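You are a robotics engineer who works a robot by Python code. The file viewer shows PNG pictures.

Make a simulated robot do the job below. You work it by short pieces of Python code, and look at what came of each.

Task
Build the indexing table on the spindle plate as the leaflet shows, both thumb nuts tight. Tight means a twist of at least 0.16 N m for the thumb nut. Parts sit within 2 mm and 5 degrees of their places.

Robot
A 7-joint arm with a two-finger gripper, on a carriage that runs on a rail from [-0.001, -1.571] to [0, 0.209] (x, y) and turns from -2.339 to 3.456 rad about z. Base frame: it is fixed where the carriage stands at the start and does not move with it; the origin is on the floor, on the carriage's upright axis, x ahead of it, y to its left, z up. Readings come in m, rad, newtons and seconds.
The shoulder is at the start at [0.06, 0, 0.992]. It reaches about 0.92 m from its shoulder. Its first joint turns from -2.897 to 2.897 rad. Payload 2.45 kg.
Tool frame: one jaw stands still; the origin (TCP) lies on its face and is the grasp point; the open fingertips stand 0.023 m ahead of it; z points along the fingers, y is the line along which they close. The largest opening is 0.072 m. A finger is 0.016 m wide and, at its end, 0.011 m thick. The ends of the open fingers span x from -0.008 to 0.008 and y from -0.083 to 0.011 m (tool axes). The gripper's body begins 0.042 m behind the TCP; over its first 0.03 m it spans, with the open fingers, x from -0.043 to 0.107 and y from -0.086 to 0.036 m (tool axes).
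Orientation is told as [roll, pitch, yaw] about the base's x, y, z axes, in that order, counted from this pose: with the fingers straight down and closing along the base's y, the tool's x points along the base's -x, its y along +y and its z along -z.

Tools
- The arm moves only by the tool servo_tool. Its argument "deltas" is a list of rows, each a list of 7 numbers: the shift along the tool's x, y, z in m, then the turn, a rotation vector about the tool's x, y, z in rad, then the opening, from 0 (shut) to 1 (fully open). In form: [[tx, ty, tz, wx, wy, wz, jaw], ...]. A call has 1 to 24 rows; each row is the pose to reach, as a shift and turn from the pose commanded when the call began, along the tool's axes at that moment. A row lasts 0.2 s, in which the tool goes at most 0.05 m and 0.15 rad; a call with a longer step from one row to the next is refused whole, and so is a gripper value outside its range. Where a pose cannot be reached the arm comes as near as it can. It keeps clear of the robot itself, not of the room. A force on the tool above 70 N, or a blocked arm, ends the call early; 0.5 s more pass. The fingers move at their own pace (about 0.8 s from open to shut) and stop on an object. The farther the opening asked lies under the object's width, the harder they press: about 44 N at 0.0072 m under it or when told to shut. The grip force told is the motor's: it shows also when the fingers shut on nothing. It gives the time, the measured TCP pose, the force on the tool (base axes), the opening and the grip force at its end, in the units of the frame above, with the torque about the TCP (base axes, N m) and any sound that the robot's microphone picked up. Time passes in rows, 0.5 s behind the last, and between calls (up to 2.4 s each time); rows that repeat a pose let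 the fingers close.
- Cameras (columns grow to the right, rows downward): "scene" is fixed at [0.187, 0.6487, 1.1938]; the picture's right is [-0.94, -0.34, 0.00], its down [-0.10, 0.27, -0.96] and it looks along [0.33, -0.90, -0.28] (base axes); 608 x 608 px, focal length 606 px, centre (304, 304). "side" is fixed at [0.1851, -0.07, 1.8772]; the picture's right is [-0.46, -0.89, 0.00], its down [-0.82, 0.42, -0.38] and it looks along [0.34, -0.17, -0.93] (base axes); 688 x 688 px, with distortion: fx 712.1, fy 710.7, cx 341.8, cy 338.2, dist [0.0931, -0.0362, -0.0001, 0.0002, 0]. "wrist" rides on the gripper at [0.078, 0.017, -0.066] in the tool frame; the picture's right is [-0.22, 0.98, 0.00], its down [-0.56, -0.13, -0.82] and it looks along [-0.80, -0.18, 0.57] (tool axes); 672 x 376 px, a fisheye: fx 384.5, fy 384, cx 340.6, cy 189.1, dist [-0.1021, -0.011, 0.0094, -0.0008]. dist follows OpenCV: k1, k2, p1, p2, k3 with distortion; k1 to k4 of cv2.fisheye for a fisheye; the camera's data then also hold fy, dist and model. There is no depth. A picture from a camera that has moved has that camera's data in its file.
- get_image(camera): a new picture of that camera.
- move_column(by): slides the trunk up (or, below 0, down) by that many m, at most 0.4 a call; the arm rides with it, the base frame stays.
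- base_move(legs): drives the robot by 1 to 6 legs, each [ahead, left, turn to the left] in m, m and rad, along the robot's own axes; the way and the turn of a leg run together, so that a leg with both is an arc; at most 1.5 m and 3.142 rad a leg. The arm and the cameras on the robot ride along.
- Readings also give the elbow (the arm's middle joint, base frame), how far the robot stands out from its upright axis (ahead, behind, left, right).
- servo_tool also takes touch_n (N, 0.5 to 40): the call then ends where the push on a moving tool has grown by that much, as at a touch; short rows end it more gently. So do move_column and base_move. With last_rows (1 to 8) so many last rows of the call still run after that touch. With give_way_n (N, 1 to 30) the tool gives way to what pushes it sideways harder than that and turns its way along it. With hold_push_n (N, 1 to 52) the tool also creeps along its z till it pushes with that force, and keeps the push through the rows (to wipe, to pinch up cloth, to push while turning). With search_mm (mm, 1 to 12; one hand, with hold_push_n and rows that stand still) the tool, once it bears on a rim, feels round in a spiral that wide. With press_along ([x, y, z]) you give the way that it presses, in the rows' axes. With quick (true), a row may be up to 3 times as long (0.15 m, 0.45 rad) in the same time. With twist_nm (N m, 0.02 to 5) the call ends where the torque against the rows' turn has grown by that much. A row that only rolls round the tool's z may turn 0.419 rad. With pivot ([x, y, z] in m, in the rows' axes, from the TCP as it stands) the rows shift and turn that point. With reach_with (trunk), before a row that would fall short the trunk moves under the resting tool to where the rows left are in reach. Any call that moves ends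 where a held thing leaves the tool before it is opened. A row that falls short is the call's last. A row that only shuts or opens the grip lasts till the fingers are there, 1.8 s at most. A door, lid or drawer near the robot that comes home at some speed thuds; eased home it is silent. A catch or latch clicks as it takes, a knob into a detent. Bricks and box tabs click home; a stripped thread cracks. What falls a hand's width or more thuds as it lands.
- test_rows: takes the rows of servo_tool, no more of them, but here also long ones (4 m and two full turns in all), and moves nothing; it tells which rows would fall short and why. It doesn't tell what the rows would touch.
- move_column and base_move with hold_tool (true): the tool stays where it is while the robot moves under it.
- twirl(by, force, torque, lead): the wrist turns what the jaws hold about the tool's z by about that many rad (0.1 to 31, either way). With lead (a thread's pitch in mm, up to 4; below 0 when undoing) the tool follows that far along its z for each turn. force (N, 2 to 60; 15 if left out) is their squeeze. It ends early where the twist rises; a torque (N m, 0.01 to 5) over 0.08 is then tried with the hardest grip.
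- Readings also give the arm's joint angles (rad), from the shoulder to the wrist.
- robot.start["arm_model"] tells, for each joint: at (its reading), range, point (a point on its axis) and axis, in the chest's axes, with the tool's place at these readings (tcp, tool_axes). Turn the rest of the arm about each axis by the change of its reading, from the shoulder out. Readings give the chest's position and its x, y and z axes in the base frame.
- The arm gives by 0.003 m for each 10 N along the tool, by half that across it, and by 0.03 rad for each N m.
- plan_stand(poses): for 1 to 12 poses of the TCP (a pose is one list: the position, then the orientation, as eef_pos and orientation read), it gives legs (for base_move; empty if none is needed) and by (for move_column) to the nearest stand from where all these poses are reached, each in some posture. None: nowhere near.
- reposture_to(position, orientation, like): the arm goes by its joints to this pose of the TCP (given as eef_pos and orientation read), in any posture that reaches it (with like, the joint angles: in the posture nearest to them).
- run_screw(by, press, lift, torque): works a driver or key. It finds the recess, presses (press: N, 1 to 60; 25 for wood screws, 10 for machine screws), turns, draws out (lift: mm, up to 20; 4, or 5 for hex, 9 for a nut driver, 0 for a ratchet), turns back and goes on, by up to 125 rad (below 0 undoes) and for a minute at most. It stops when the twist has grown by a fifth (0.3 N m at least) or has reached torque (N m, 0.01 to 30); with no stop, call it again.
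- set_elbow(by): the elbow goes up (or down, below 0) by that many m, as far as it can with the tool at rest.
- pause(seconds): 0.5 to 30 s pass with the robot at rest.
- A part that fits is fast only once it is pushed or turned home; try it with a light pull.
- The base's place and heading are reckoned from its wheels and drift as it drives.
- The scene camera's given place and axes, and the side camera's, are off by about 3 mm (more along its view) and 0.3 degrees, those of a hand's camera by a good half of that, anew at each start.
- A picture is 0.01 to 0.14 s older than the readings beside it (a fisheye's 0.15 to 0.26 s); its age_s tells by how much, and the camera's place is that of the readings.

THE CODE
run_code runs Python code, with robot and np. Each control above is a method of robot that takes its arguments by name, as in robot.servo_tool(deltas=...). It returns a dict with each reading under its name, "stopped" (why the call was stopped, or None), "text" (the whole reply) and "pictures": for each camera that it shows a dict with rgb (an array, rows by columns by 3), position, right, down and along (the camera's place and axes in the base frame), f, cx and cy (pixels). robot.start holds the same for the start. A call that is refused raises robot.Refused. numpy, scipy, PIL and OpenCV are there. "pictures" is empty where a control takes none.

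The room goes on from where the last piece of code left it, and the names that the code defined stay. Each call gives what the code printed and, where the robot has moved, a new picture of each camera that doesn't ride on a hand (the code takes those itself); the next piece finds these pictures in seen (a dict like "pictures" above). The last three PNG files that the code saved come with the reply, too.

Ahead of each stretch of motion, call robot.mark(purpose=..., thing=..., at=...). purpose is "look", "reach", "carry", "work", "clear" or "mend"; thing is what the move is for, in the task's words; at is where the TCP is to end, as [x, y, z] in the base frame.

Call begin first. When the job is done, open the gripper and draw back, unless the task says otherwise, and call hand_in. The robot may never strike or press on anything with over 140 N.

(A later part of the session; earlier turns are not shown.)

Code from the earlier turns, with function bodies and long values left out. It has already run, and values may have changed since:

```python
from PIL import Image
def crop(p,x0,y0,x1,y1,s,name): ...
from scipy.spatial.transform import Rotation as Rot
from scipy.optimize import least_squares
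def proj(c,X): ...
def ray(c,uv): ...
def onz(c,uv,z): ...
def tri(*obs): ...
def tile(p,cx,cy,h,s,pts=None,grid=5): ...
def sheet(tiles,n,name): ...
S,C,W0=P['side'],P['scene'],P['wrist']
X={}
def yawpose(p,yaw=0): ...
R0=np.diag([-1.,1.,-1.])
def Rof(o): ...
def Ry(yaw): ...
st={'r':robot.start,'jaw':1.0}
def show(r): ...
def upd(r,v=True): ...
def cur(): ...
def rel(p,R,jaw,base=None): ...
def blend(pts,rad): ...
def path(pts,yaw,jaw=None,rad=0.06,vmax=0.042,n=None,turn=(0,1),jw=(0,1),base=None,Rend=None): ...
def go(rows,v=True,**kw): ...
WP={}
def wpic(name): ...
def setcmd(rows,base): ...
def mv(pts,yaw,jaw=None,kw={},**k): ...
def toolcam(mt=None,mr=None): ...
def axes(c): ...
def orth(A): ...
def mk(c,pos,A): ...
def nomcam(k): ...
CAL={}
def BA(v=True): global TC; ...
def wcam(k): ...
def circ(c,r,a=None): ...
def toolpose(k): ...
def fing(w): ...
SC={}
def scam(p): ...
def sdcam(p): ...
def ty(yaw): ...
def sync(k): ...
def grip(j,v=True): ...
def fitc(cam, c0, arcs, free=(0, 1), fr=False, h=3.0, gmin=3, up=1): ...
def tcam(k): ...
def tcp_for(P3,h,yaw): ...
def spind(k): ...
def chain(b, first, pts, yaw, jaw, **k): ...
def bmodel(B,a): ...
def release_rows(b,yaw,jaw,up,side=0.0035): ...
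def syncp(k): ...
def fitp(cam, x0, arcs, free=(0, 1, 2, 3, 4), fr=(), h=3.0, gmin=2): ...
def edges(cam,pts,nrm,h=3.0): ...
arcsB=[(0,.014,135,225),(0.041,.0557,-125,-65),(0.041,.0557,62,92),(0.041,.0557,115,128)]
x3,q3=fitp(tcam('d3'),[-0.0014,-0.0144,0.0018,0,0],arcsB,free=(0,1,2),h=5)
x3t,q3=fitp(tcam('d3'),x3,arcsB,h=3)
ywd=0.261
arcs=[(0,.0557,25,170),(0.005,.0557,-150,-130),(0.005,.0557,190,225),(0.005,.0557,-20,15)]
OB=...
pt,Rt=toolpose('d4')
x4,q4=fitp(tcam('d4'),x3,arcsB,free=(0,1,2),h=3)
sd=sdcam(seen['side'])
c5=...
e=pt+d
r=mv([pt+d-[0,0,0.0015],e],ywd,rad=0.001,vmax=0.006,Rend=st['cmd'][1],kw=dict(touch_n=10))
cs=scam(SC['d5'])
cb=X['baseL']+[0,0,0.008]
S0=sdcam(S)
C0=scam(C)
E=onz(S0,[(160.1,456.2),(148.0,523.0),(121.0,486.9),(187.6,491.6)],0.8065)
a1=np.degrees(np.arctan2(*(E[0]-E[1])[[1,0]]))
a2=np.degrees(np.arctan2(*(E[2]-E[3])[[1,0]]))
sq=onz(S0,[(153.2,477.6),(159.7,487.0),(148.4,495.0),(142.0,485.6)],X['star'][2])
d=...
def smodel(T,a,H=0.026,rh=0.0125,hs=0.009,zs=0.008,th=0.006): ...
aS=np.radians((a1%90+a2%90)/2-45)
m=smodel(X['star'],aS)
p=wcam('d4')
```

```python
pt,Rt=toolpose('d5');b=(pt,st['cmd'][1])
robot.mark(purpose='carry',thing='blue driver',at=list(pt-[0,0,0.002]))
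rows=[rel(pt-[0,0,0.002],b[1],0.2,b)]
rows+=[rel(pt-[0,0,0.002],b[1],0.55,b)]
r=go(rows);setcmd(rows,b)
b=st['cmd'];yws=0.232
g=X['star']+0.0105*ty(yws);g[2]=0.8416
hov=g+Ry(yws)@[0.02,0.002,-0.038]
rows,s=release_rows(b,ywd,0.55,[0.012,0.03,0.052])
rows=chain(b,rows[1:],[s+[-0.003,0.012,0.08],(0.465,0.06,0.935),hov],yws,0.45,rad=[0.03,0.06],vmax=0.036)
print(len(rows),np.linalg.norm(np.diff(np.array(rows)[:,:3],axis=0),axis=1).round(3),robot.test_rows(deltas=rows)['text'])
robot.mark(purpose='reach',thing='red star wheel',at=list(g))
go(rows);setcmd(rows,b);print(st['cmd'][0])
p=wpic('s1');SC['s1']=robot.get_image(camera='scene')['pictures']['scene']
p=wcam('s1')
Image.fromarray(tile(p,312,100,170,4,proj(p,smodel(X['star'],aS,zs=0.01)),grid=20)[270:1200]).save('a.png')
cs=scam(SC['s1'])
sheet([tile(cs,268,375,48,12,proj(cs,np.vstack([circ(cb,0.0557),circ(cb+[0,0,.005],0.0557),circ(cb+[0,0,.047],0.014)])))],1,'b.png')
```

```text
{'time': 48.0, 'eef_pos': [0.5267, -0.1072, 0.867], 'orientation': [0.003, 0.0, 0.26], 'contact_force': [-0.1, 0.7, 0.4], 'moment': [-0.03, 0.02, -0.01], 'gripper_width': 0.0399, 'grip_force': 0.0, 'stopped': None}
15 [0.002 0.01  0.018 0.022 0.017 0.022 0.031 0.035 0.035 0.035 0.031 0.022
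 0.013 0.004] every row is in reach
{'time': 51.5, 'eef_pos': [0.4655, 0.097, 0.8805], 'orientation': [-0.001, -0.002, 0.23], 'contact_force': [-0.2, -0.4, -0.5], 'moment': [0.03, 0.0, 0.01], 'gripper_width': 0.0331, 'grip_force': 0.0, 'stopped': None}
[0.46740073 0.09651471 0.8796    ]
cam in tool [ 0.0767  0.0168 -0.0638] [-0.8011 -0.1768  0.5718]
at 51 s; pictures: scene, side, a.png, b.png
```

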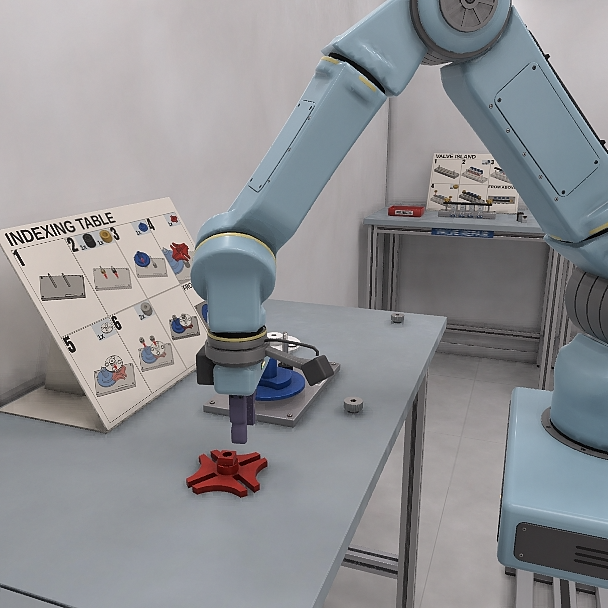

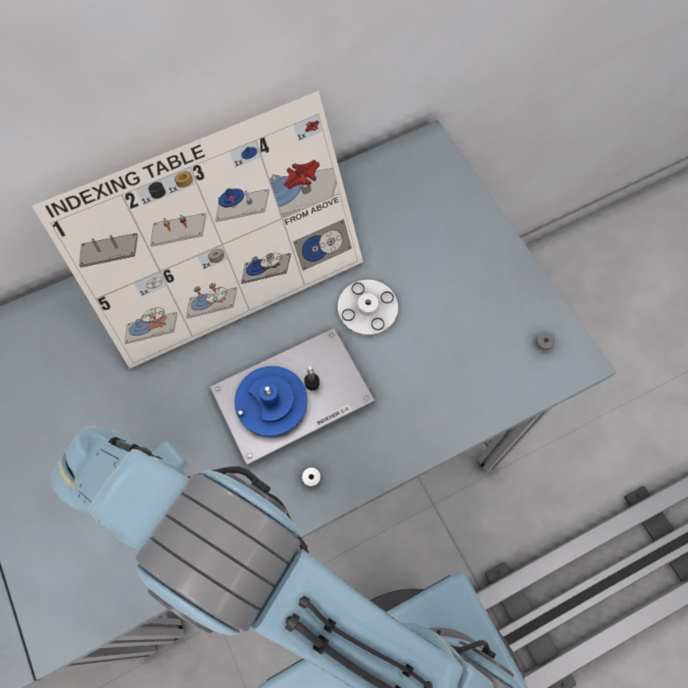

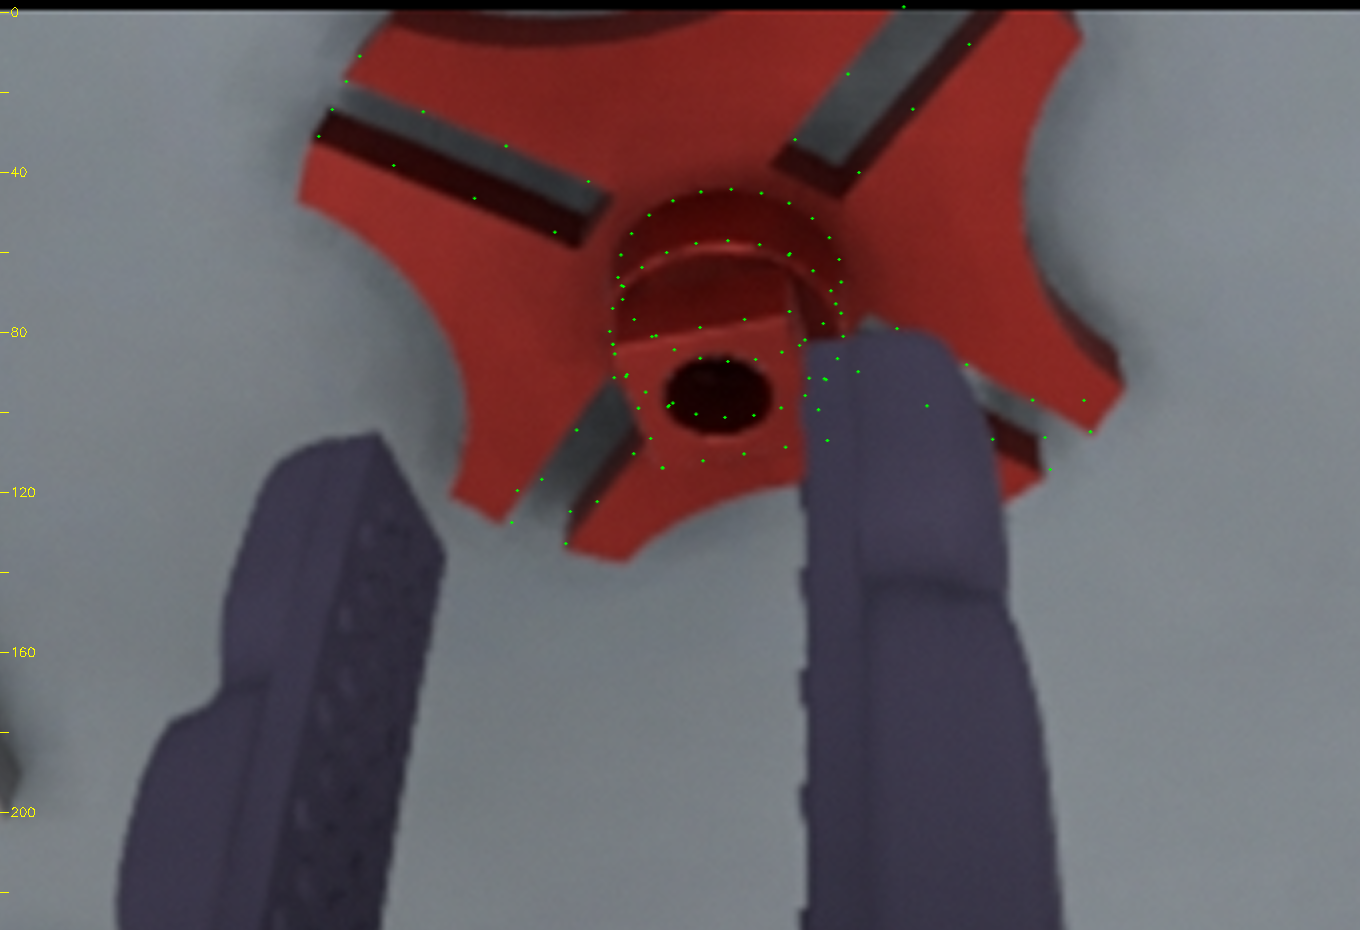

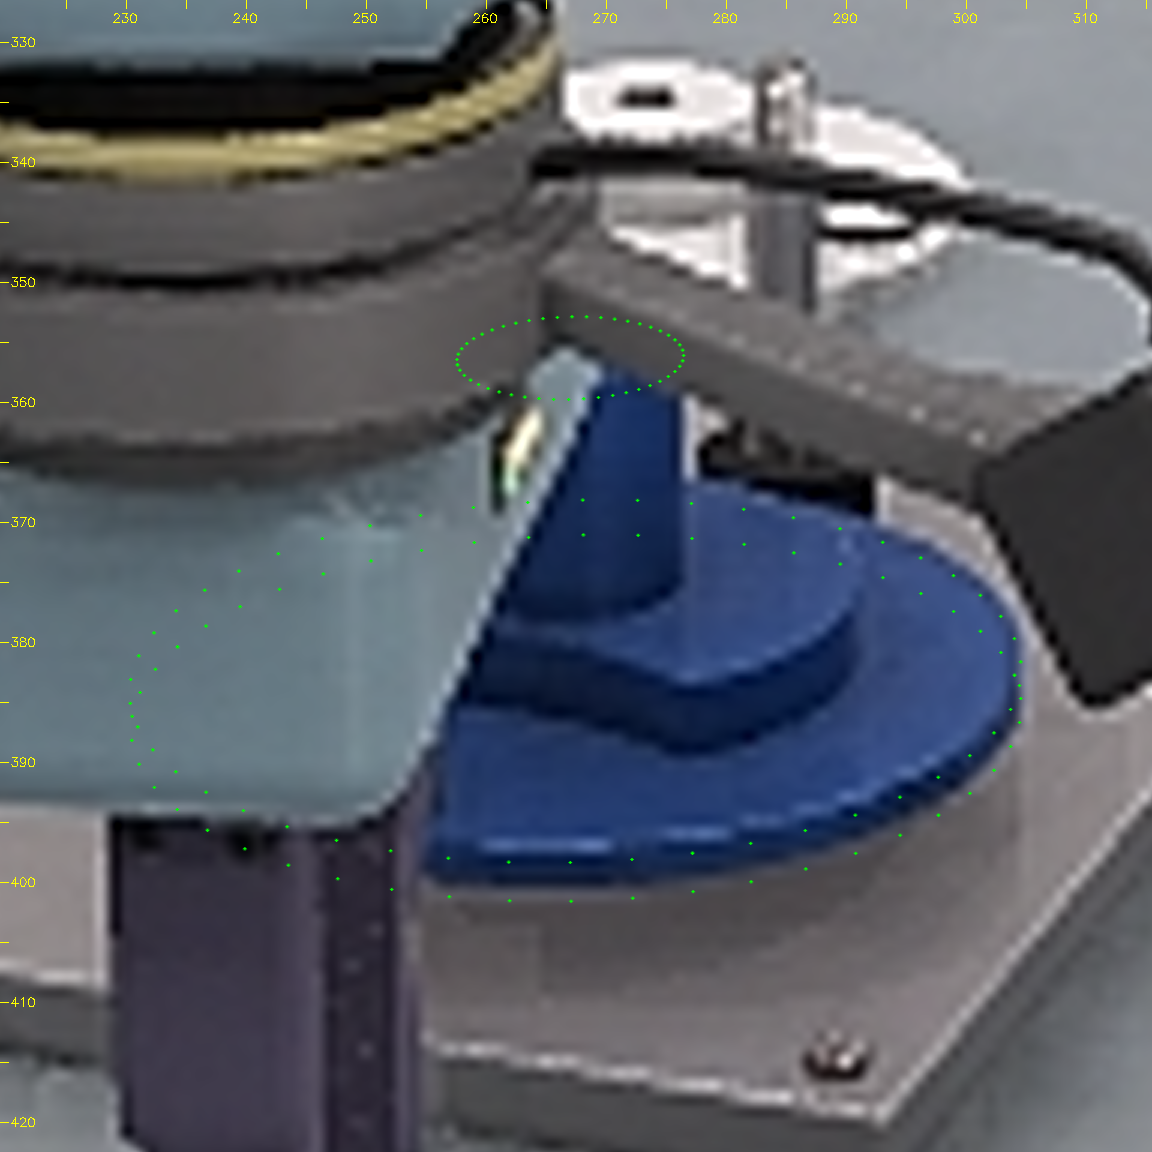

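```python
cs=scam(SC['s1'])
_=fitc(cs,X['baseL']+[0,0,0.01],[(0,.0557,95,170)],free=(2,),h=2.5)
_=fitc(scam(C),X['blue']-[0,0,0.047],[(0,.0557,60,150)],free=(2,),h=2)
# brass height from the picture taken at the foot of the right spindle
p=wcam('k6')
c_,q_=fitc(p,X['baseL']+[0,0,0.009],[(0,.012,0,120),(0,.012,230,300)],free=(0,1,2),h=5)
for H in (0.008,0.009,0.010):
    _=fitc(tcam('b2'),[0,-0.0138,0.0175],[(0,.012,100,270),(H,.012,-70,60)],free=(0,1,2),h=5)
sd=sdcam(seen['side']);pn=onz(sd,(240.6,412.4),0.8355)[0];print('pin',pn,np.degrees(np.arctan2(*(pn-X['tipL'])[[1,0]])))
def fitseg(cam,x0,segs,free,h=3,gmin=2,flip=False):
    # segs: list of (pts Nx3 in part frame); x=(cx,cy,cz,rx,ry,rz)
    x=np.array(x0,float);free=list(free)
    Pp=np.vstack(segs);Tg=np.vstack([np.gradient(s,axis=0) for s in segs])*0.1
    def model(x,Pq): return x[:3]+Pq@(Rot.from_rotvec([x[3],x[4],0])*Rot.from_rotvec([0,0,x[5]])).as_matrix().T
    for it in range(3):
        pts=model(x,Pp);tg=proj(cam,model(x,Pp+Tg))-proj(cam,pts);tg/=np.linalg.norm(tg,axis=1,keepdims=True);n=np.stack([tg[:,1],-tg[:,0]],1)
        e,g=edges(cam,pts,n,h if it==0 else min(h,2));ok=g>gmin
        def un(v):
            xx=x.copy();xx[free]=v;return xx
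        s=least_squares(lambda v:((proj(cam,model(un(v),Pp))-e)*n).sum(1)[ok],x[free],x_scale=1e-3,loss='soft_l1',f_scale=0.3);x=un(s.x)
    print('fit',x[:5].round(4),'deg',np.degrees(x[5]).round(2),'rms',np.sqrt(np.mean(s.fun**2)).round(2),'n',ok.sum(),'/',len(ok))
    return x,proj(cam,model(x,Pp))
def slots(ks,dz,w=0.004,r0=0.021,r1=0.047):
    out=[]
    for k in ks:
        a=np.pi/4+k*np.pi/2;u=np.array([np.cos(a),np.sin(a),0]);v=np.array([-np.sin(a),np.cos(a),0])
        for s_ in(-1,1): out.append(np.array([r_*u+s_*w*v+[0,0,dz] for r_ in np.linspace(r0,r1,12)]))
    return out
p=wcam('s1')
xs,qs=fitseg(p,list(X['star'])+[0,0,aS],slots([1,2],-0.02)+slots([3],-0.02,r0=0.034)+[circ([0,0,0],0.0054)],free=(0,1,2,5),h=3)
Image.fromarray(tile(p,312,100,170,4,qs,grid=20)[270:900]).save('a.png')
sheet([tile(sd,272,400,44,10,proj(sd,[pn]))],1,'b.png')
```

```text
fit [ 0.5284 -0.1212  0.8208] r [0.0557] rms 0.11 n 19 / 19
fit [ 0.5957 -0.5093  0.7986] r [0.0557] rms 0.13 n 23 / 23
fit [ 0.5293 -0.1201  0.8192] r [0.012 0.012] rms 0.58 n 36 / 49
fit [ 0.0015 -0.0137  0.0165] r [0.012 0.012] rms 0.51 n 76 / 76
fit [-0.0002 -0.0144  0.018 ] r [0.012 0.012] rms 0.26 n 76 / 76
fit [-0.0019 -0.0151  0.0195] r [0.012 0.012] rms 0.37 n 76 / 76
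pin [ 0.52781254 -0.07240623  0.8355    ] 90.7115241448897
fit [0.4877 0.0886 0.8297 0.     0.    ] deg 12.73 rms 0.8 n 112 / 120
at 51 s; pictures: a.png, b.png
```

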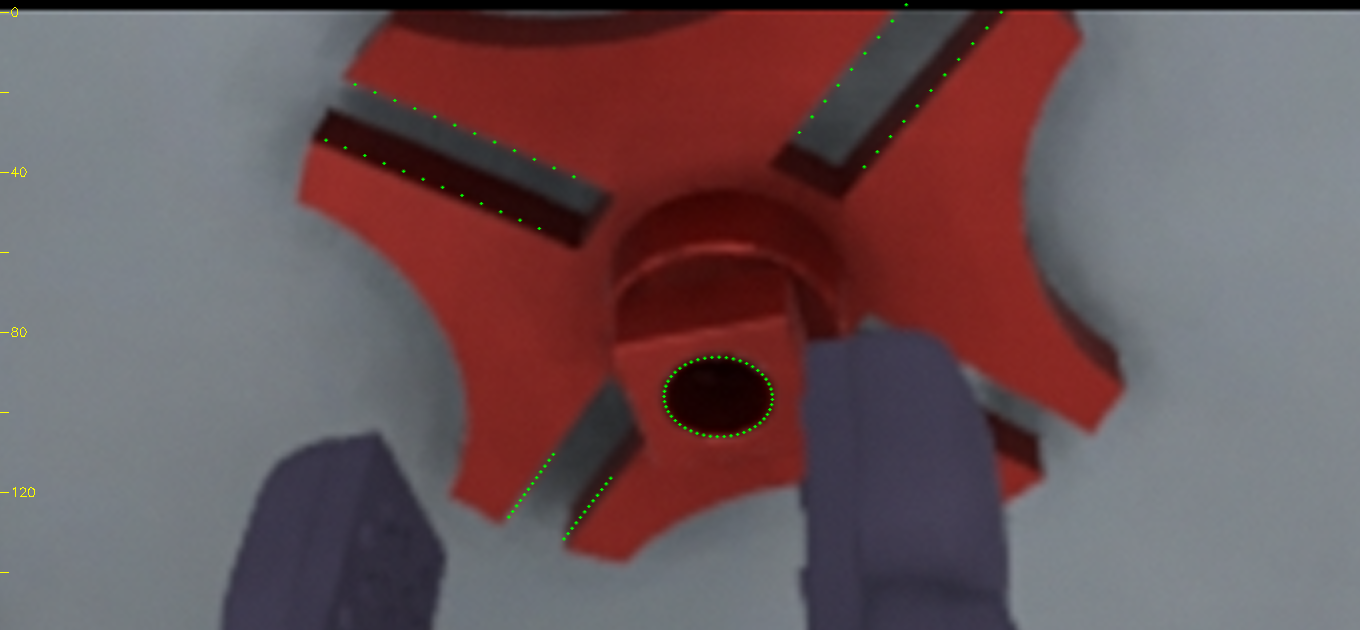

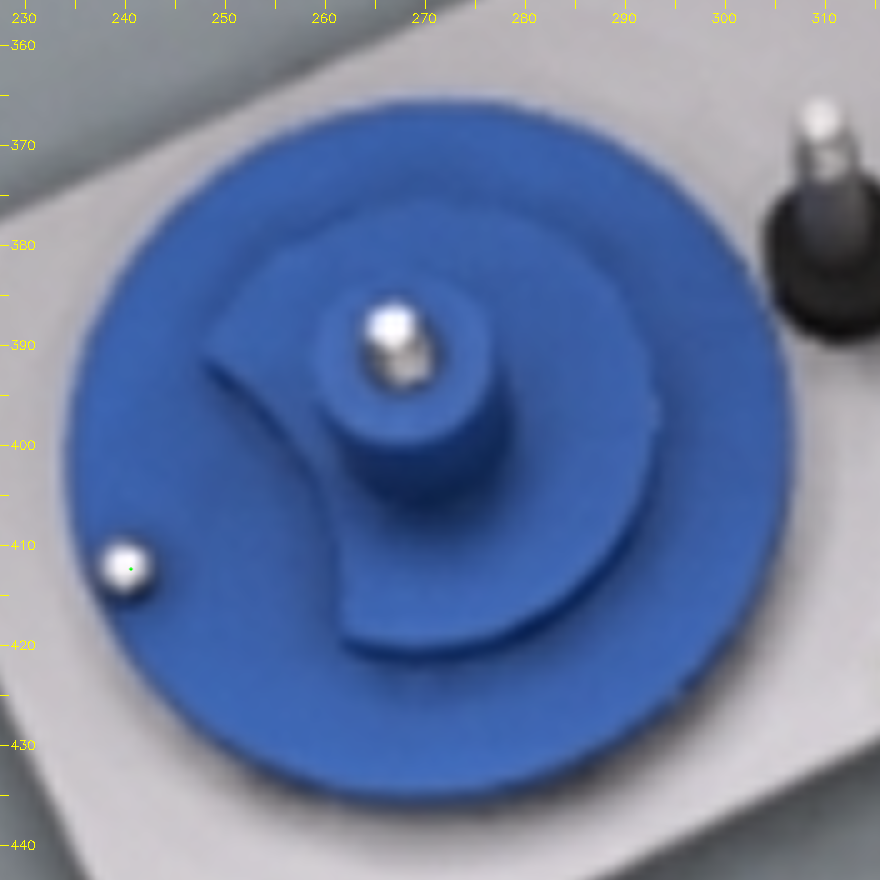

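```python
OB+=[('s1','star',proj(p,xs[:3])[0],0.3)]
BA(False);print(X['star'],toolpose('s1')[0])
ZT=0.799
syncp('s1');yws=0.228
g=X['star']+0.0095*ty(yws);g[2]=X['star'][2]+0.0152
robot.mark(purpose='reach',thing='red star wheel',at=list(g))
mv([g+[0,0,0.02],g],yws,jaw=0.39,rad=0.015,vmax=0.014)
wpic('s2')
r=grip(0.08)
p=wpic('s3')
zt=toolpose('s2')[0][2]-X['star'][2];print('top below tcp',zt)
def slotsT(ks,dz,**k): return slots(ks,dz,**k)
Image.fromarray(np.vstack([tile(WP['s2'],312,100,170,4,grid=20)[270:1000],tile(p,312,100,170,4,grid=20)[270:1000]])).save('a.png')
```

```text
[0.490071   0.08891984 0.82680992] [0.46609781 0.09709741 0.87951979]
{'time': 53.0, 'eef_pos': [0.4889, 0.0977, 0.8428], 'orientation': [-0.002, -0.003, 0.231], 'contact_force': [-0.8, -1.0, 3.2], 'moment': [0.03, 0.02, 0.02], 'gripper_width': 0.0278, 'grip_force': 0.0, 'stopped': None}
rows 6 meas-cmd mm [ 1.  -0.5  0.8] rot [-0.0013 -0.0034  0.003 ]
cam in tool [ 0.0766  0.0183 -0.0655] [-0.7986 -0.1778  0.575 ]
{'time': 53.8, 'eef_pos': [0.4891, 0.0973, 0.8428], 'orientation': [0.0, -0.003, 0.231], 'contact_force': [-0.1, -1.7, 2.2], 'moment': [0.01, 0.15, 0.07], 'gripper_width': 0.0173, 'grip_force': 43.7, 'stopped': None}
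cam in tool [ 0.0766  0.0185 -0.0654] [-0.7989 -0.1785  0.5744]
top below tcp 0.01588792566375863
at 54 s; pictures: scene, side, a.png
```

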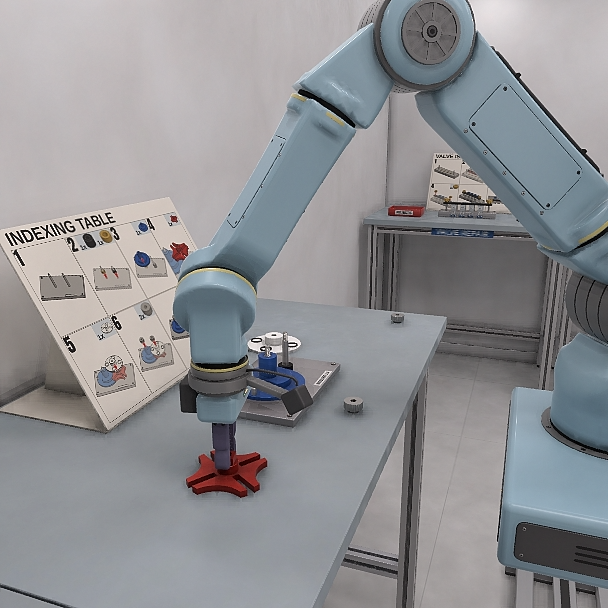

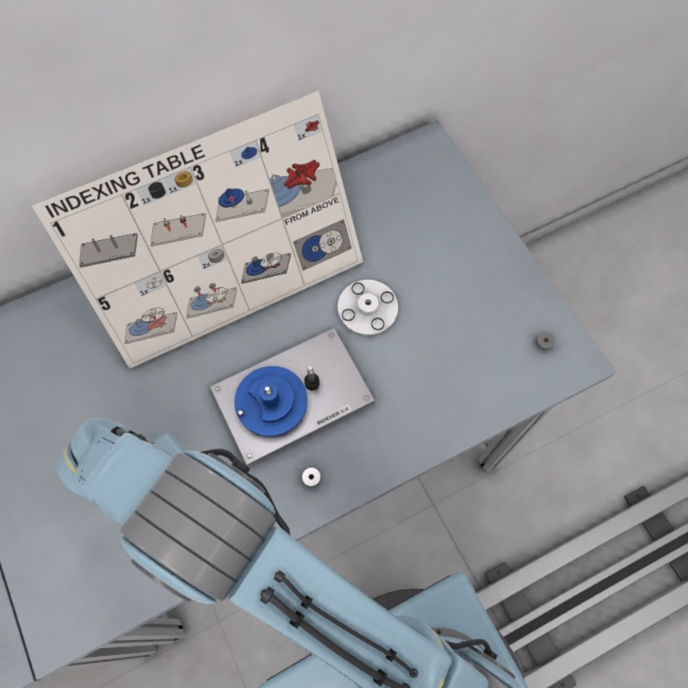

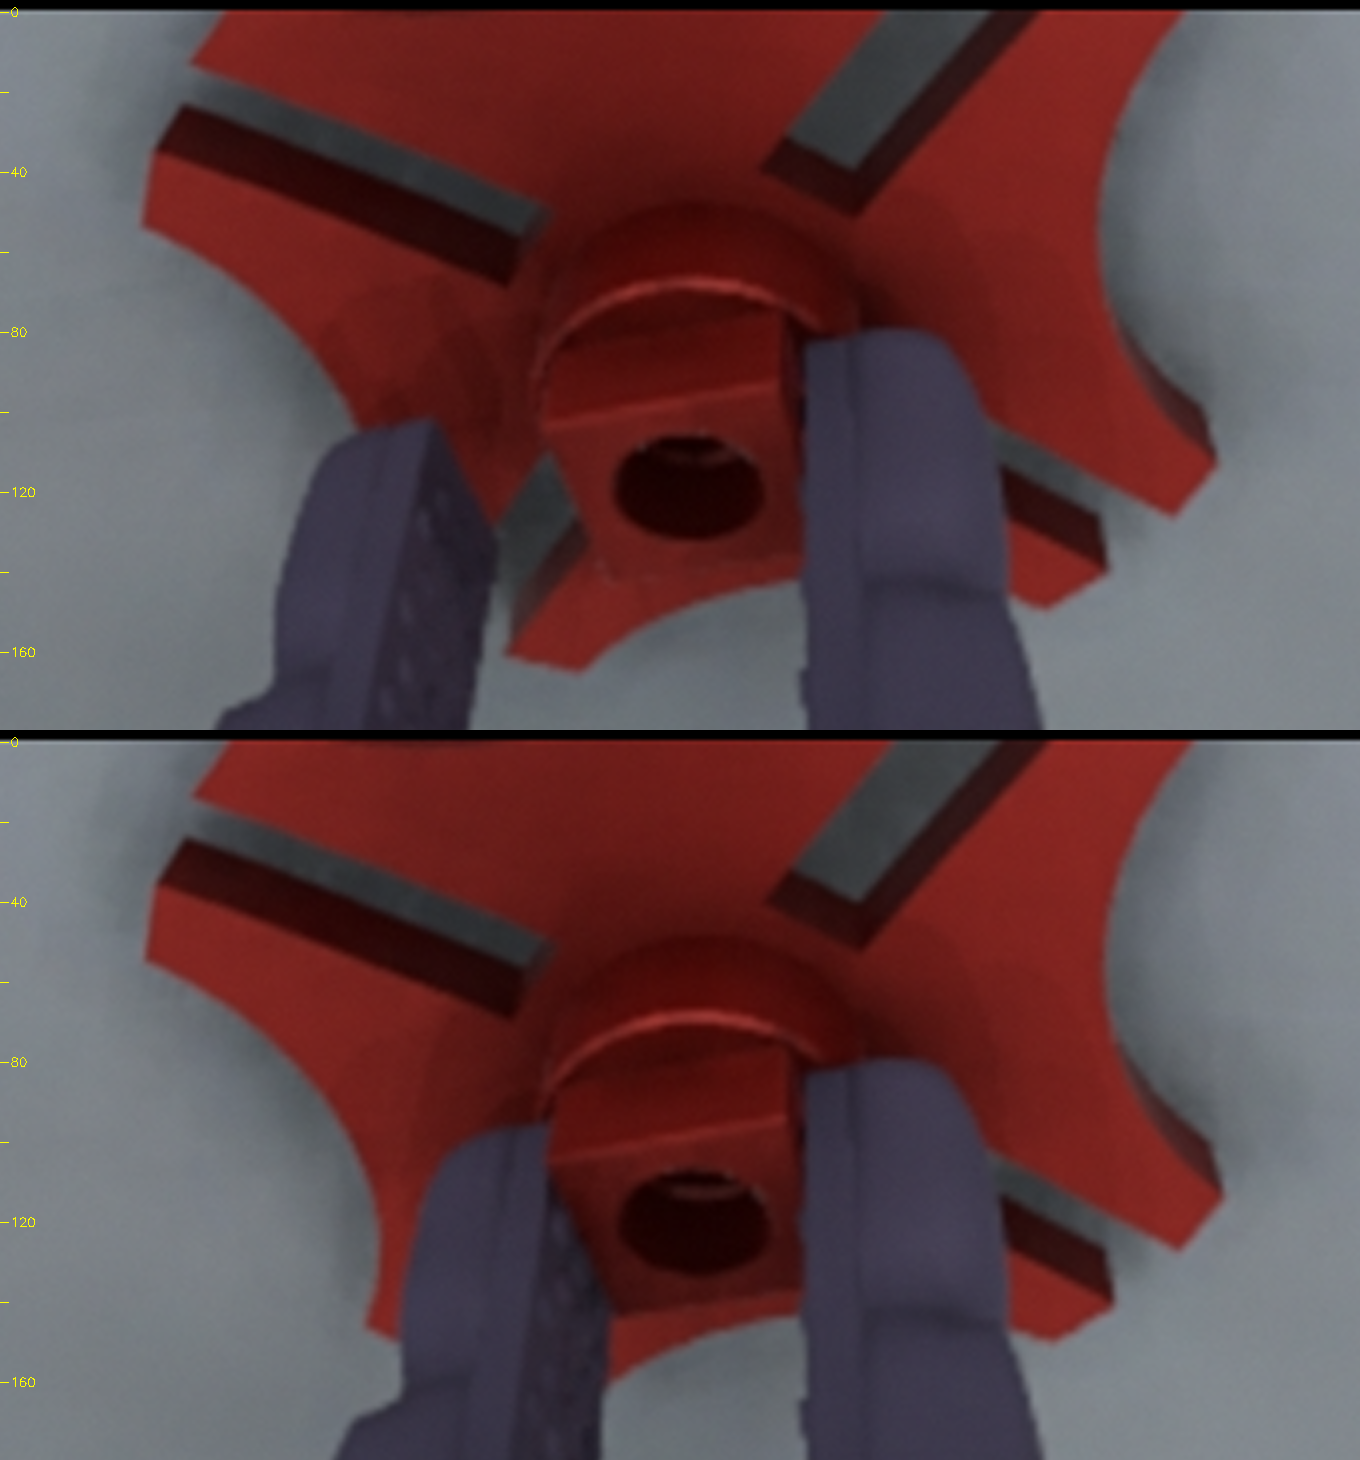

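```python
def arcseg(k,dz,R=0.0365,half=30,a0=None,a1=None):
    a=k*np.pi/2;c=0.0701*np.array([np.cos(a),np.sin(a),0])+[0,0,dz]
    return circ(c,R,a+np.pi+np.radians(np.linspace(-half if a0 is None else a0,half if a1 is None else a1,16)))
def starsegs(dz,w=0.004,R=0.0365):
    return slots([3],dz,w=w)+slots([0],dz,w=w,r1=0.034)+slots([1],dz,w=w,r0=0.036)+[circ([0,0,0],0.0054),arcseg(1,dz,R),arcseg(3,dz,R,a0=-30,a1=20)]
for dz in (0.018,0.019,0.020,0.021):
  for w in (0.0035,0.004):
    print(dz,w,end=' ');xs,qs=fitseg(tcam('s3'),[0.001,-0.008,0.016,0,0,0],starsegs(dz,w),free=(0,1,2,5),h=5)
xs,qs=fitseg(tcam('s3'),[0.001,-0.008,0.016,0,0,0],starsegs(0.02,0.0038),free=(0,1,2,5),h=5)
Image.fromarray(tile(WP['s3'],312,100,170,4,qs,grid=20)[270:1000]).save('a.png')
```

```text
0.018 0.0035 fit [ 0.0011 -0.008   0.0152  0.      0.    ] deg -1.23 rms 0.67 n 94 / 152
0.018 0.004 fit [ 0.0007 -0.008   0.0155  0.      0.    ] deg -1.38 rms 0.84 n 103 / 152
0.019 0.0035 fit [ 0.0011 -0.008   0.0153  0.      0.    ] deg -0.17 rms 0.69 n 96 / 152
0.019 0.004 fit [ 0.0005 -0.0078  0.016   0.      0.    ] deg 0.15 rms 0.76 n 114 / 152
0.02 0.0035 fit [ 0.0021 -0.0077  0.0143  0.      0.    ] deg -1.34 rms 0.72 n 107 / 152
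0.02 0.004 fit [ 0.0016 -0.0079  0.0148  0.      0.    ] deg -0.18 rms 0.91 n 138 / 152
0.021 0.0035 fit [ 0.003  -0.0074  0.0133  0.      0.    ] deg -0.06 rms 0.54 n 111 / 152
0.021 0.004 fit [ 0.0019 -0.0078  0.0144  0.      0.    ] deg 0.1 rms 0.49 n 114 / 152
fit [ 0.0016 -0.0079  0.0148  0.      0.    ] deg 1.01 rms 0.65 n 104 / 152
at 54 s; pictures: a.png
```

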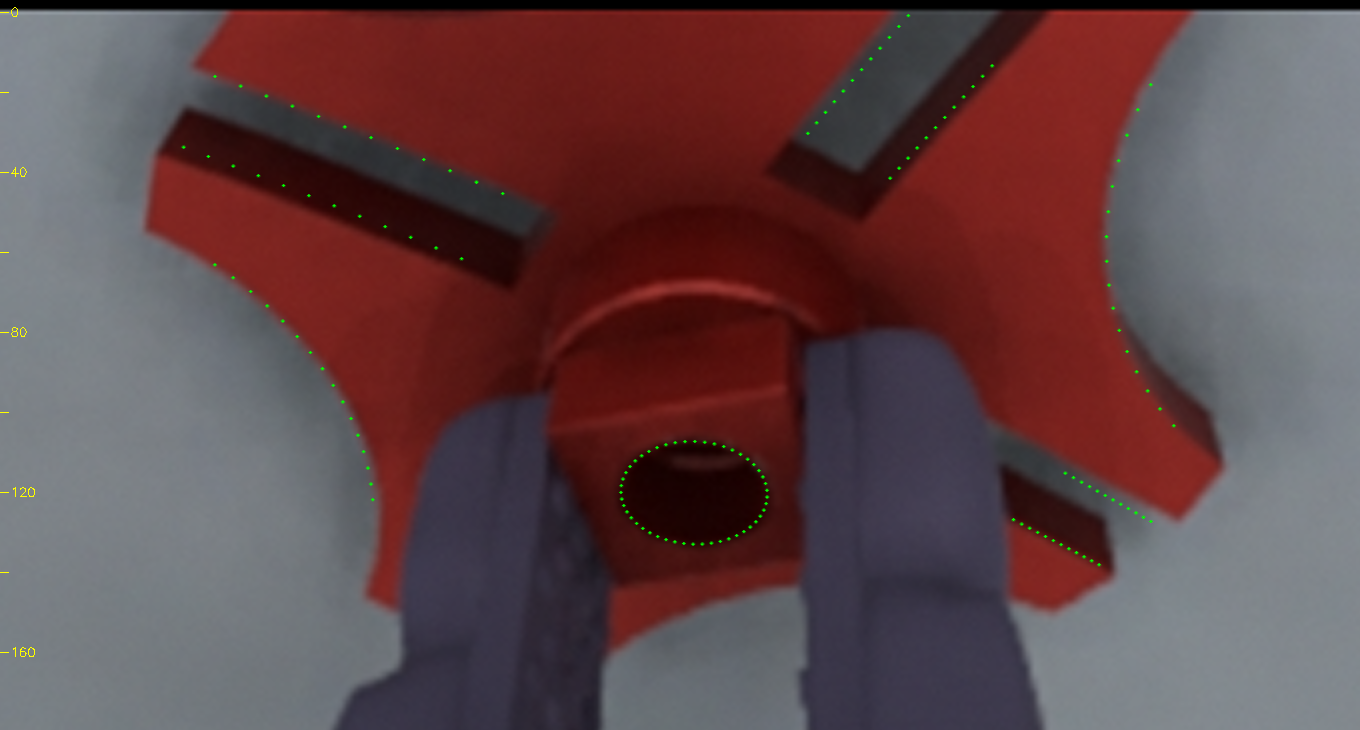

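```python
for dz in (0.020,0.021,0.022):
  for w in (0.0042,0.0045):
    for R in (0.0365,0.037):
      print(dz,w,R,end=' ');xs,qs=fitseg(tcam('s3'),[0.0016,-0.0079,0.0148,0,0,0],starsegs(dz,w,R),free=(0,1,2,5),h=3)
xs,qs=fitseg(tcam('s3'),[0.0016,-0.0079,0.0148,0,0,0],starsegs(0.021,0.0043,0.0367),free=(0,1,2,5),h=3)
Image.fromarray(tile(WP['s3'],312,100,170,4,qs,grid=20)[270:1000]).save('a.png')
```

```text
0.02 0.0042 0.0365 fit [ 0.0014 -0.0079  0.015   0.      0.    ] deg 0.2 rms 0.77 n 151 / 152
0.02 0.0042 0.037 fit [ 0.0026 -0.0075  0.0137  0.      0.    ] deg 0.2 rms 0.67 n 150 / 152
0.02 0.0045 0.0365 fit [ 0.0011 -0.0079  0.0153  0.      0.    ] deg 0.13 rms 0.43 n 151 / 152
0.02 0.0045 0.037 fit [ 0.0022 -0.0075  0.0139  0.      0.    ] deg 0.14 rms 0.35 n 150 / 152
0.021 0.0042 0.0365 fit [ 0.0015 -0.0079  0.0145  0.      0.    ] deg 0.21 rms 0.73 n 129 / 152
0.021 0.0042 0.037 fit [ 0.0025 -0.0076  0.0131  0.      0.    ] deg 0.13 rms 0.97 n 133 / 152
0.021 0.0045 0.0365 fit [ 0.001  -0.0079  0.0146  0.      0.    ] deg 0.14 rms 0.64 n 139 / 152
0.021 0.0045 0.037 fit [ 0.0022 -0.0075  0.0129  0.      0.    ] deg 0.11 rms 0.48 n 124 / 152
0.022 0.0042 0.0365 fit [ 0.0022 -0.0078  0.0141  0.      0.    ] deg 1.64 rms 0.67 n 111 / 152
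0.022 0.0042 0.037 fit [ 0.0032 -0.0074  0.013   0.      0.    ] deg 1.87 rms 0.65 n 111 / 152
0.022 0.0045 0.0365 fit [ 0.0022 -0.0077  0.0141  0.      0.    ] deg 2.05 rms 0.56 n 123 / 152
0.022 0.0045 0.037 fit [ 0.003  -0.0074  0.0132  0.      0.    ] deg 2.19 rms 0.48 n 120 / 152
fit [ 0.0017 -0.0078  0.0139  0.      0.    ] deg 0.17 rms 0.92 n 144 / 152
at 54 s; pictures: a.png
```

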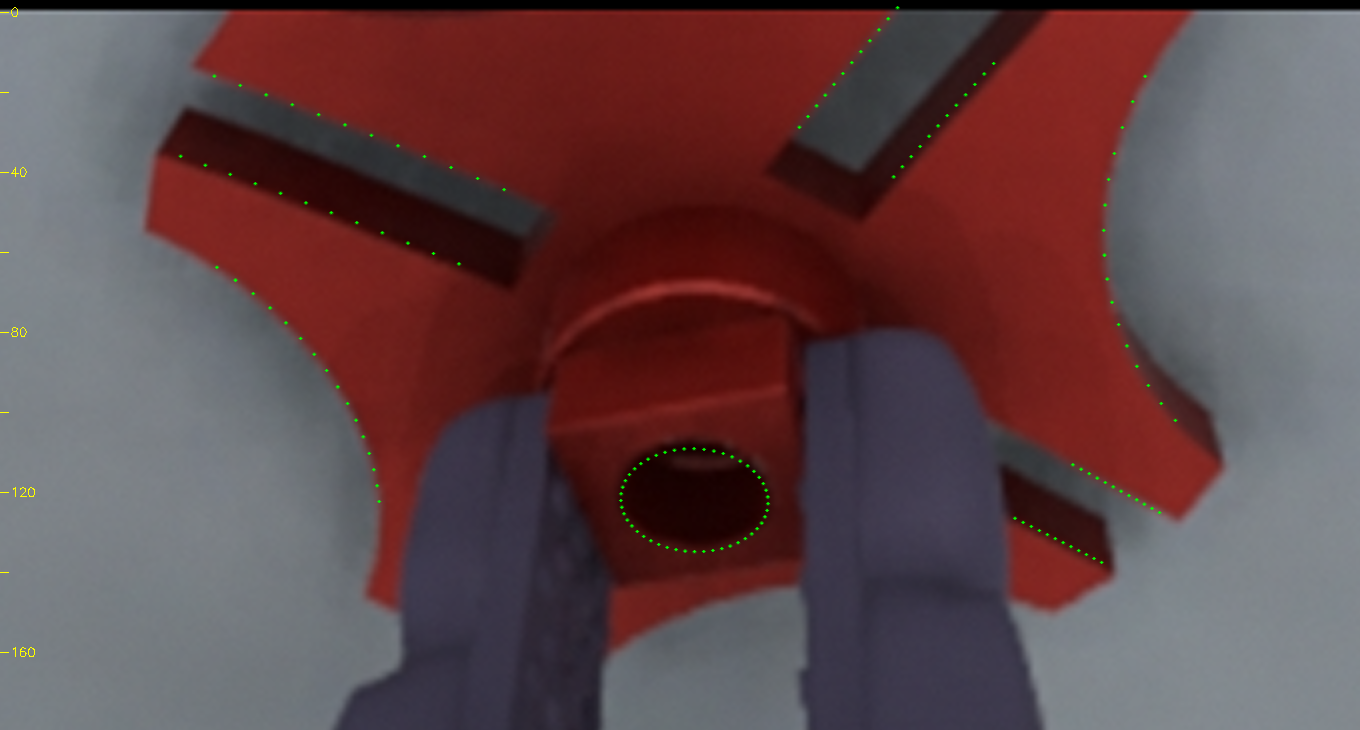

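```python
hs=np.array([0.0013,-0.0079,0.015]);hsb=hs+[0,0,0.028]
st['cmd']=(toolpose('s3')[0],st['cmd'][1]);c=st['cmd'][0]
t=tcp_for(X['tipR']+[0,0,0.005],hsb,0.0)
robot.mark(purpose='carry',thing='red star wheel',at=[float(t[0]),float(t[1]),0.870])
mv([c+[0,0,0.11],t+[-0.002,0.02,0.036],t+[0,0,0.02],t],0,rad=[0.08,0.03,0.01],vmax=0.036,turn=(0.1,0.9),Rend=Rof([-0.001,-0.001,0.0]))
p=wpic('s4');SC['s4']=robot.get_image(camera='scene')['pictures']['scene']
crop(p,0,0,672,376,2,'a.png')
p=wcam('s4');ks=['tipL','white','scrBL','scrBR']
Q={k:proj(p,X[k])[0] for k in ks}
for k in ks: print(k,Q[k].round(1))
ql=np.vstack([proj(p,spind('tipL')),proj(p,spind('tipR')),list(Q.values())])
sheet([tile(p,Q[k][0],Q[k][1],20,9,ql) for k in ks],4,'b.png')
xs,qs=fitseg(tcam('s4'),list(hs)+[0,0,0],starsegs(0.020,0.0045,0.0366),free=(0,1,2,5),h=3)
pt,Rt=toolpose('s4');print(pt,pt+Rt@hsb,X['tipR'])
m=np.vstack([smodel(pt+Rt@hs,0,H=0.028,th=0.008,zs=0.009),spind('tipR')])
sheet([tile(SC['s4'],283,330,42,14,proj(CAL['C'],m))],1,'c.png')
```

```text
{'time': 57.3, 'eef_pos': [0.5284, -0.1836, 0.9287], 'orientation': [0.001, -0.002, 0.001], 'contact_force': [0.2, -0.1, -1.4], 'moment': [-0.01, 0.0, 0.02], 'gripper_width': 0.0173, 'grip_force': 43.5, 'stopped': None}
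rows 15 meas-cmd mm [-1.3 -0.3 -1.8] rot [ 0.002 -0.001  0.001]
cam in tool [ 0.0764  0.0175 -0.0651] [-0.8003 -0.178   0.5725]
tipL [509.3  41.1]
white [165.1 142.9]
scrBL [556.6  54.4]
scrBR [248.6  91.4]
fit [ 0.0015 -0.0076  0.0149  0.      0.    ] deg 0.22 rms 0.48 n 149 / 152
[ 0.52925449 -0.18356491  0.92855212] [ 0.52806343 -0.19148775  0.88555317] [ 0.52841679 -0.19116556  0.88253321]
at 57 s; pictures: scene, side, a.png, b.png, c.png
```

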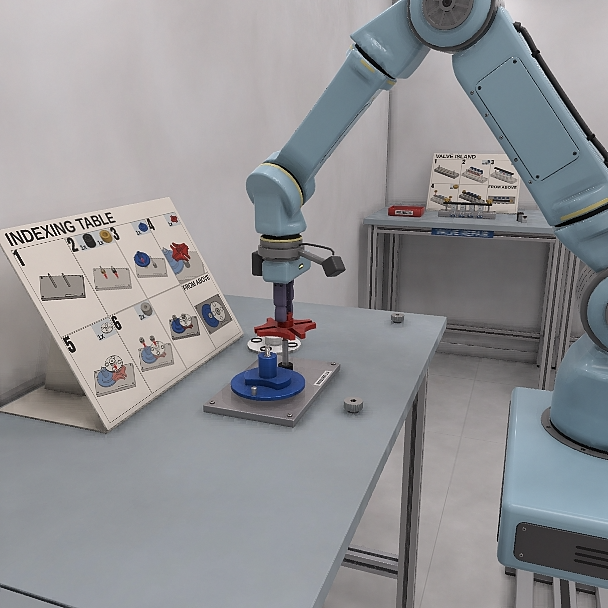

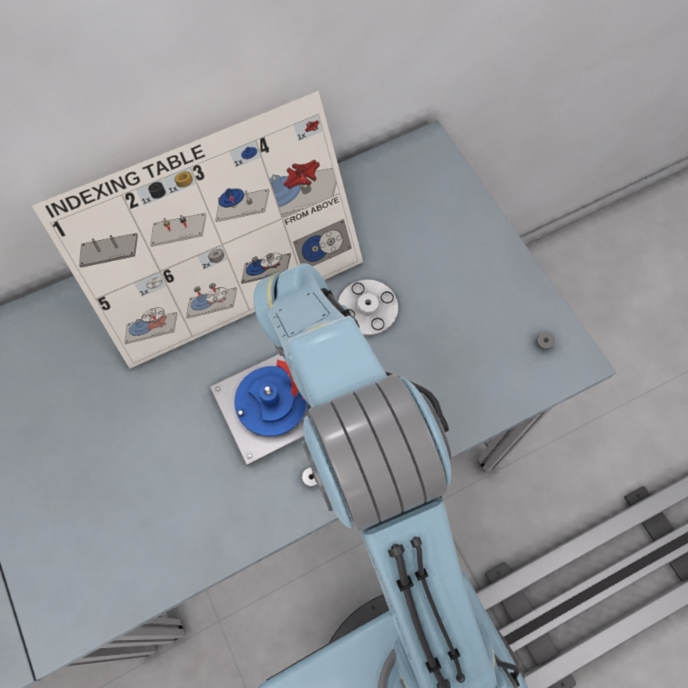

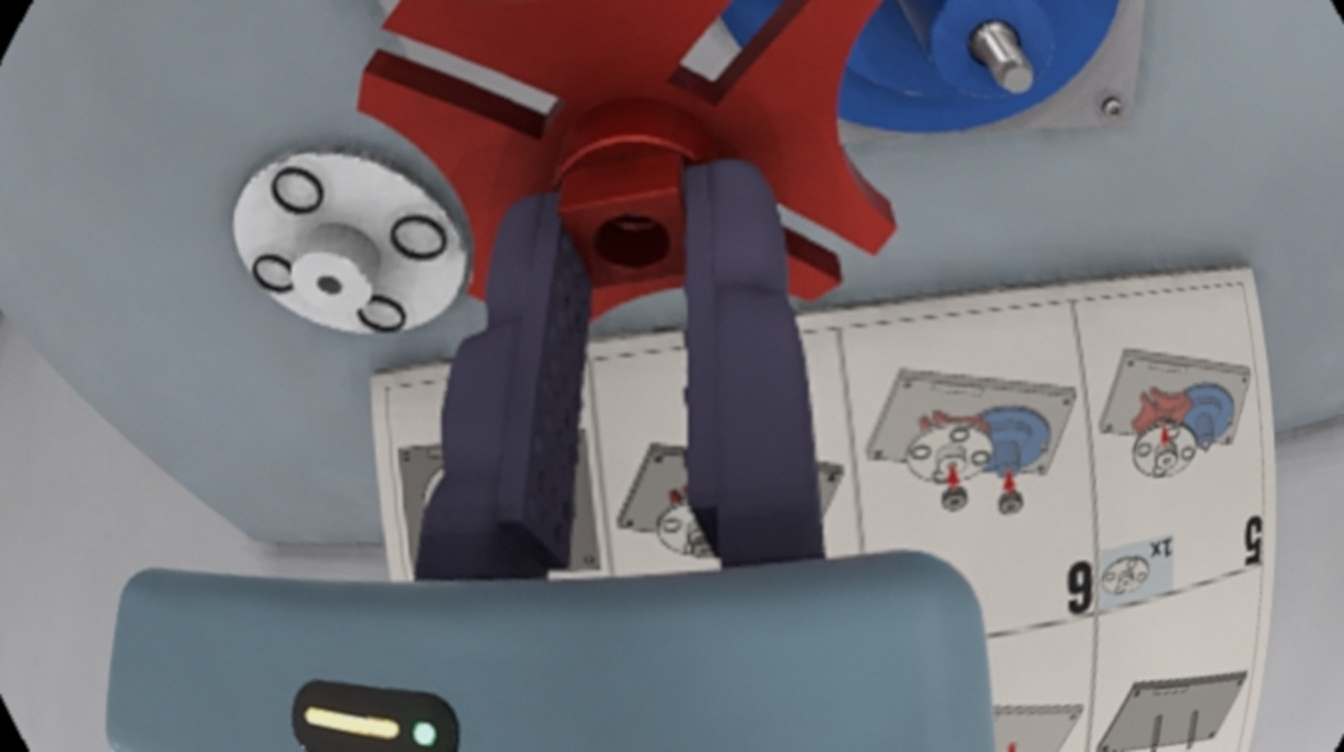

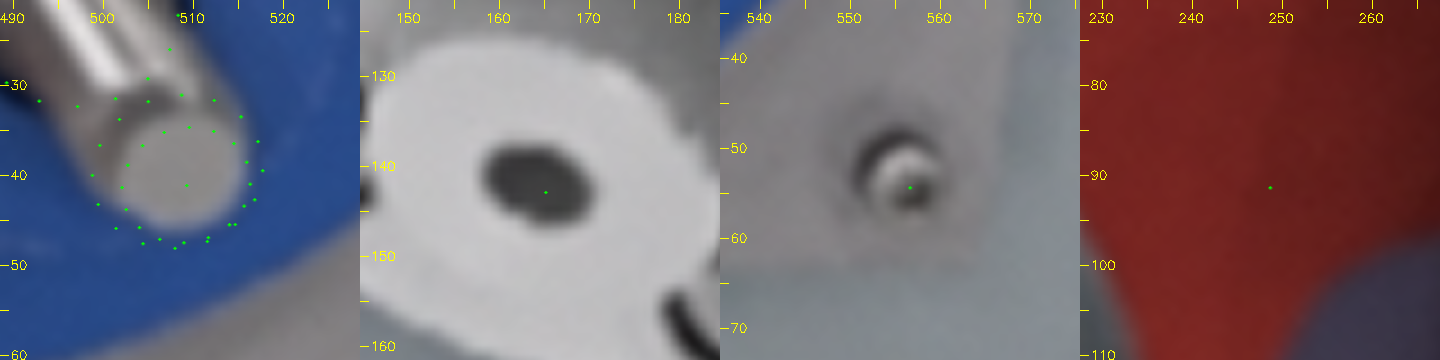

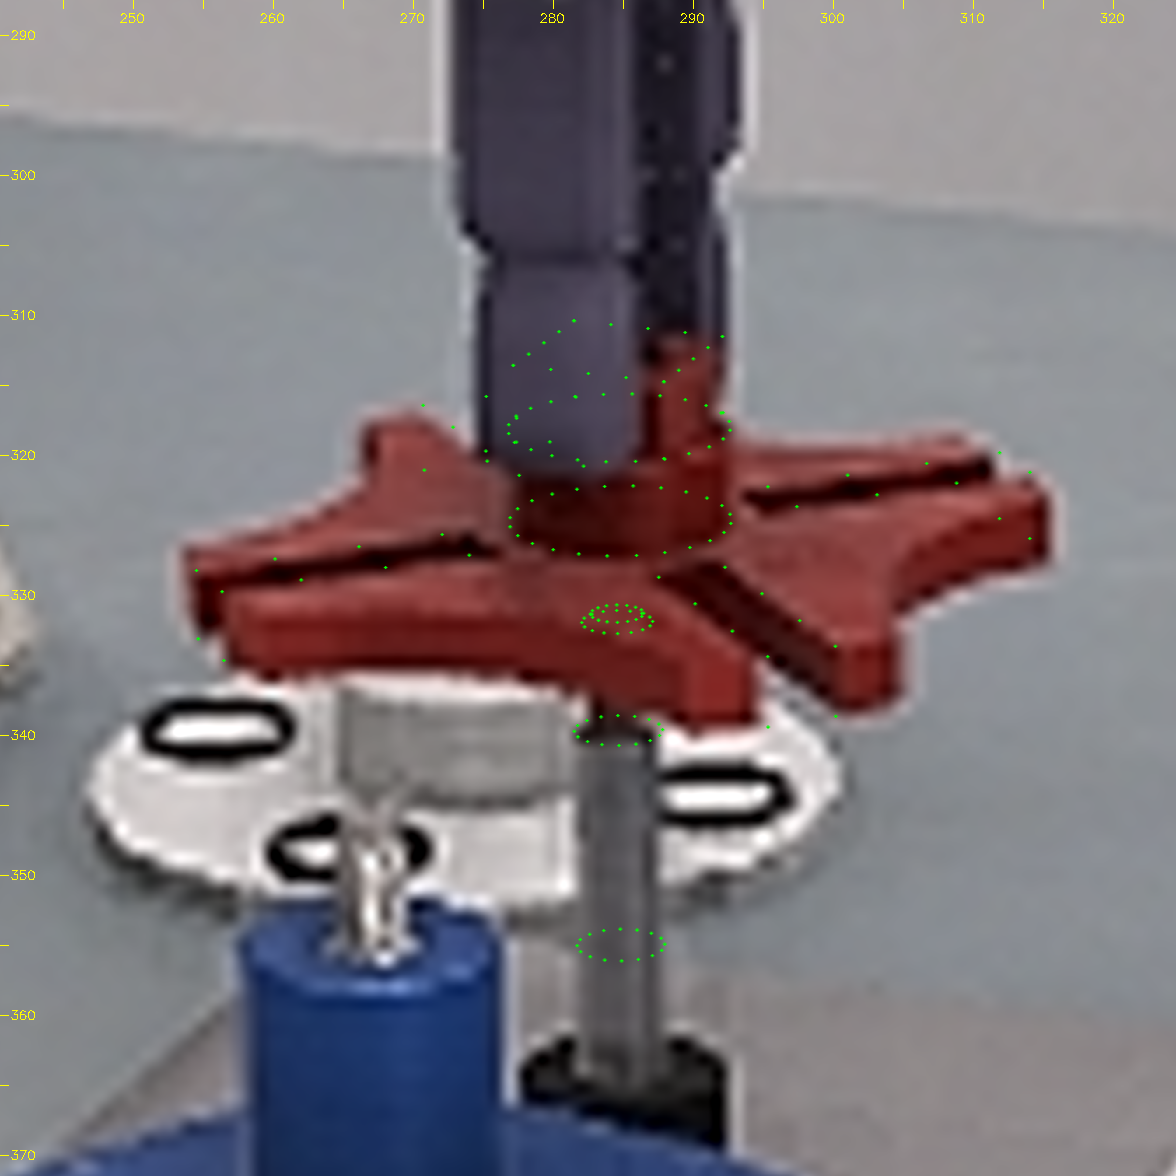

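```python
OB+=[('s4','tipL',(508.7,39.7),.4),('s4','white',(164.3,142.2),.3),('s4','scrBL',(555.8,53.7),1)]
BA(False)
xs,qs=fitseg(tcam('s4'),list(hs)+[0,0,0],starsegs(0.020,0.0045,0.0366),free=(0,1,2,5),h=3)
pt,Rt=toolpose('s4');bb=pt+Rt@(xs[:3]+[0,0,0.028]);print(pt,Rot.from_matrix(Rt@R0.T).as_euler('xyz'),bb,X['tipR'],X['tipL'])
d=X['tipR']-bb;d[2]=0;print(d)
assert np.linalg.norm(d)<0.003
st['cmd']=(pt,st['cmd'][1])
e=pt+d;e[2]=pt[2]-(bb[2]-0.827)-0.004
r=mv([pt+d-[0,0,0.0015],e],0,rad=0.001,vmax=0.006,Rend=Rof([-0.001,-0.001,0.001]),kw=dict(touch_n=8))
print(r['text'])
p=wpic('s5');SC['s5']=robot.get_image(camera='scene')['pictures']['scene'];crop(p,0,0,672,376,2,'a.png')
m=smodel([X['tipR'][0],X['tipR'][1],0.855],0,H=0.028,th=0.008,zs=0.009)
sheet([tile(SC['s5'],278,368,46,14,proj(CAL['C'],m))],1,'c.png')
```

```text
fit [ 0.0013 -0.0078  0.0149  0.      0.    ] deg 0.23 rms 0.48 n 149 / 152
[ 0.52973245 -0.18335457  0.9286558 ] [-0.00034773 -0.00235297  0.00273704] [ 0.52851463 -0.19113018  0.88573932] [ 0.52843148 -0.19134825  0.88251548] [ 0.52869821 -0.12128025  0.88249813]
[-8.31535504e-05 -2.18068450e-04  0.00000000e+00]
{'time': 61.1, 'eef_pos': [0.529, -0.1834, 0.8711], 'orientation': [-0.001, -0.002, 0.001], 'contact_force': [0.2, -0.5, -1.0], 'moment': [0.03, 0.0, 0.02], 'gripper_width': 0.0173, 'grip_force': 43.9, 'stopped': "stopped in row 15: the force on the tool changed by as much as was asked; the commanded pose now lies on the row's line, as far along as the tool got"}
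rows 15 meas-cmd mm [-0.6  0.2  5.2] rot [ 0.    -0.001  0.   ]
time: 61.1
eef_pos: [0.529, -0.1834, 0.8711]
orientation: [-0.001, -0.002, 0.001]
contact_force: [0.2, -0.5, -1.0]
moment: [0.03, 0.0, 0.02]
gripper_width: 0.0173
grip_force: 43.9
joint angles: [0.007, 0.606, -0.086, 1.963, -0.084, 0.665, -0.326]
elbow: [0.3192, -0.1567, 1.304]
joints allow a turn about the tool's z of: [5.411, -3.491]
trunk travel left (down, up): [-0.475, 0.115]
robot x, y, heading: [-0.0016, -0.1506, 0.002]
stands out: [0.585, 0.228, 0.568, 1.632]
chest position: [0.001, -0.1499, 0.9908]
chest axes: [[1.0, 0.0, 0.0], [0.0, 1.0, 0.0], [0.0, 0.0, 1.0]]
stopped in row 15: the force on the tool changed by as much as was asked; the commanded pose now lies on the row's line, as far along as the tool got
cam in tool [ 0.0769  0.0172 -0.065 ] [-0.7998 -0.1767  0.5736]
at 61 s; pictures: scene, side, a.png, c.png
```

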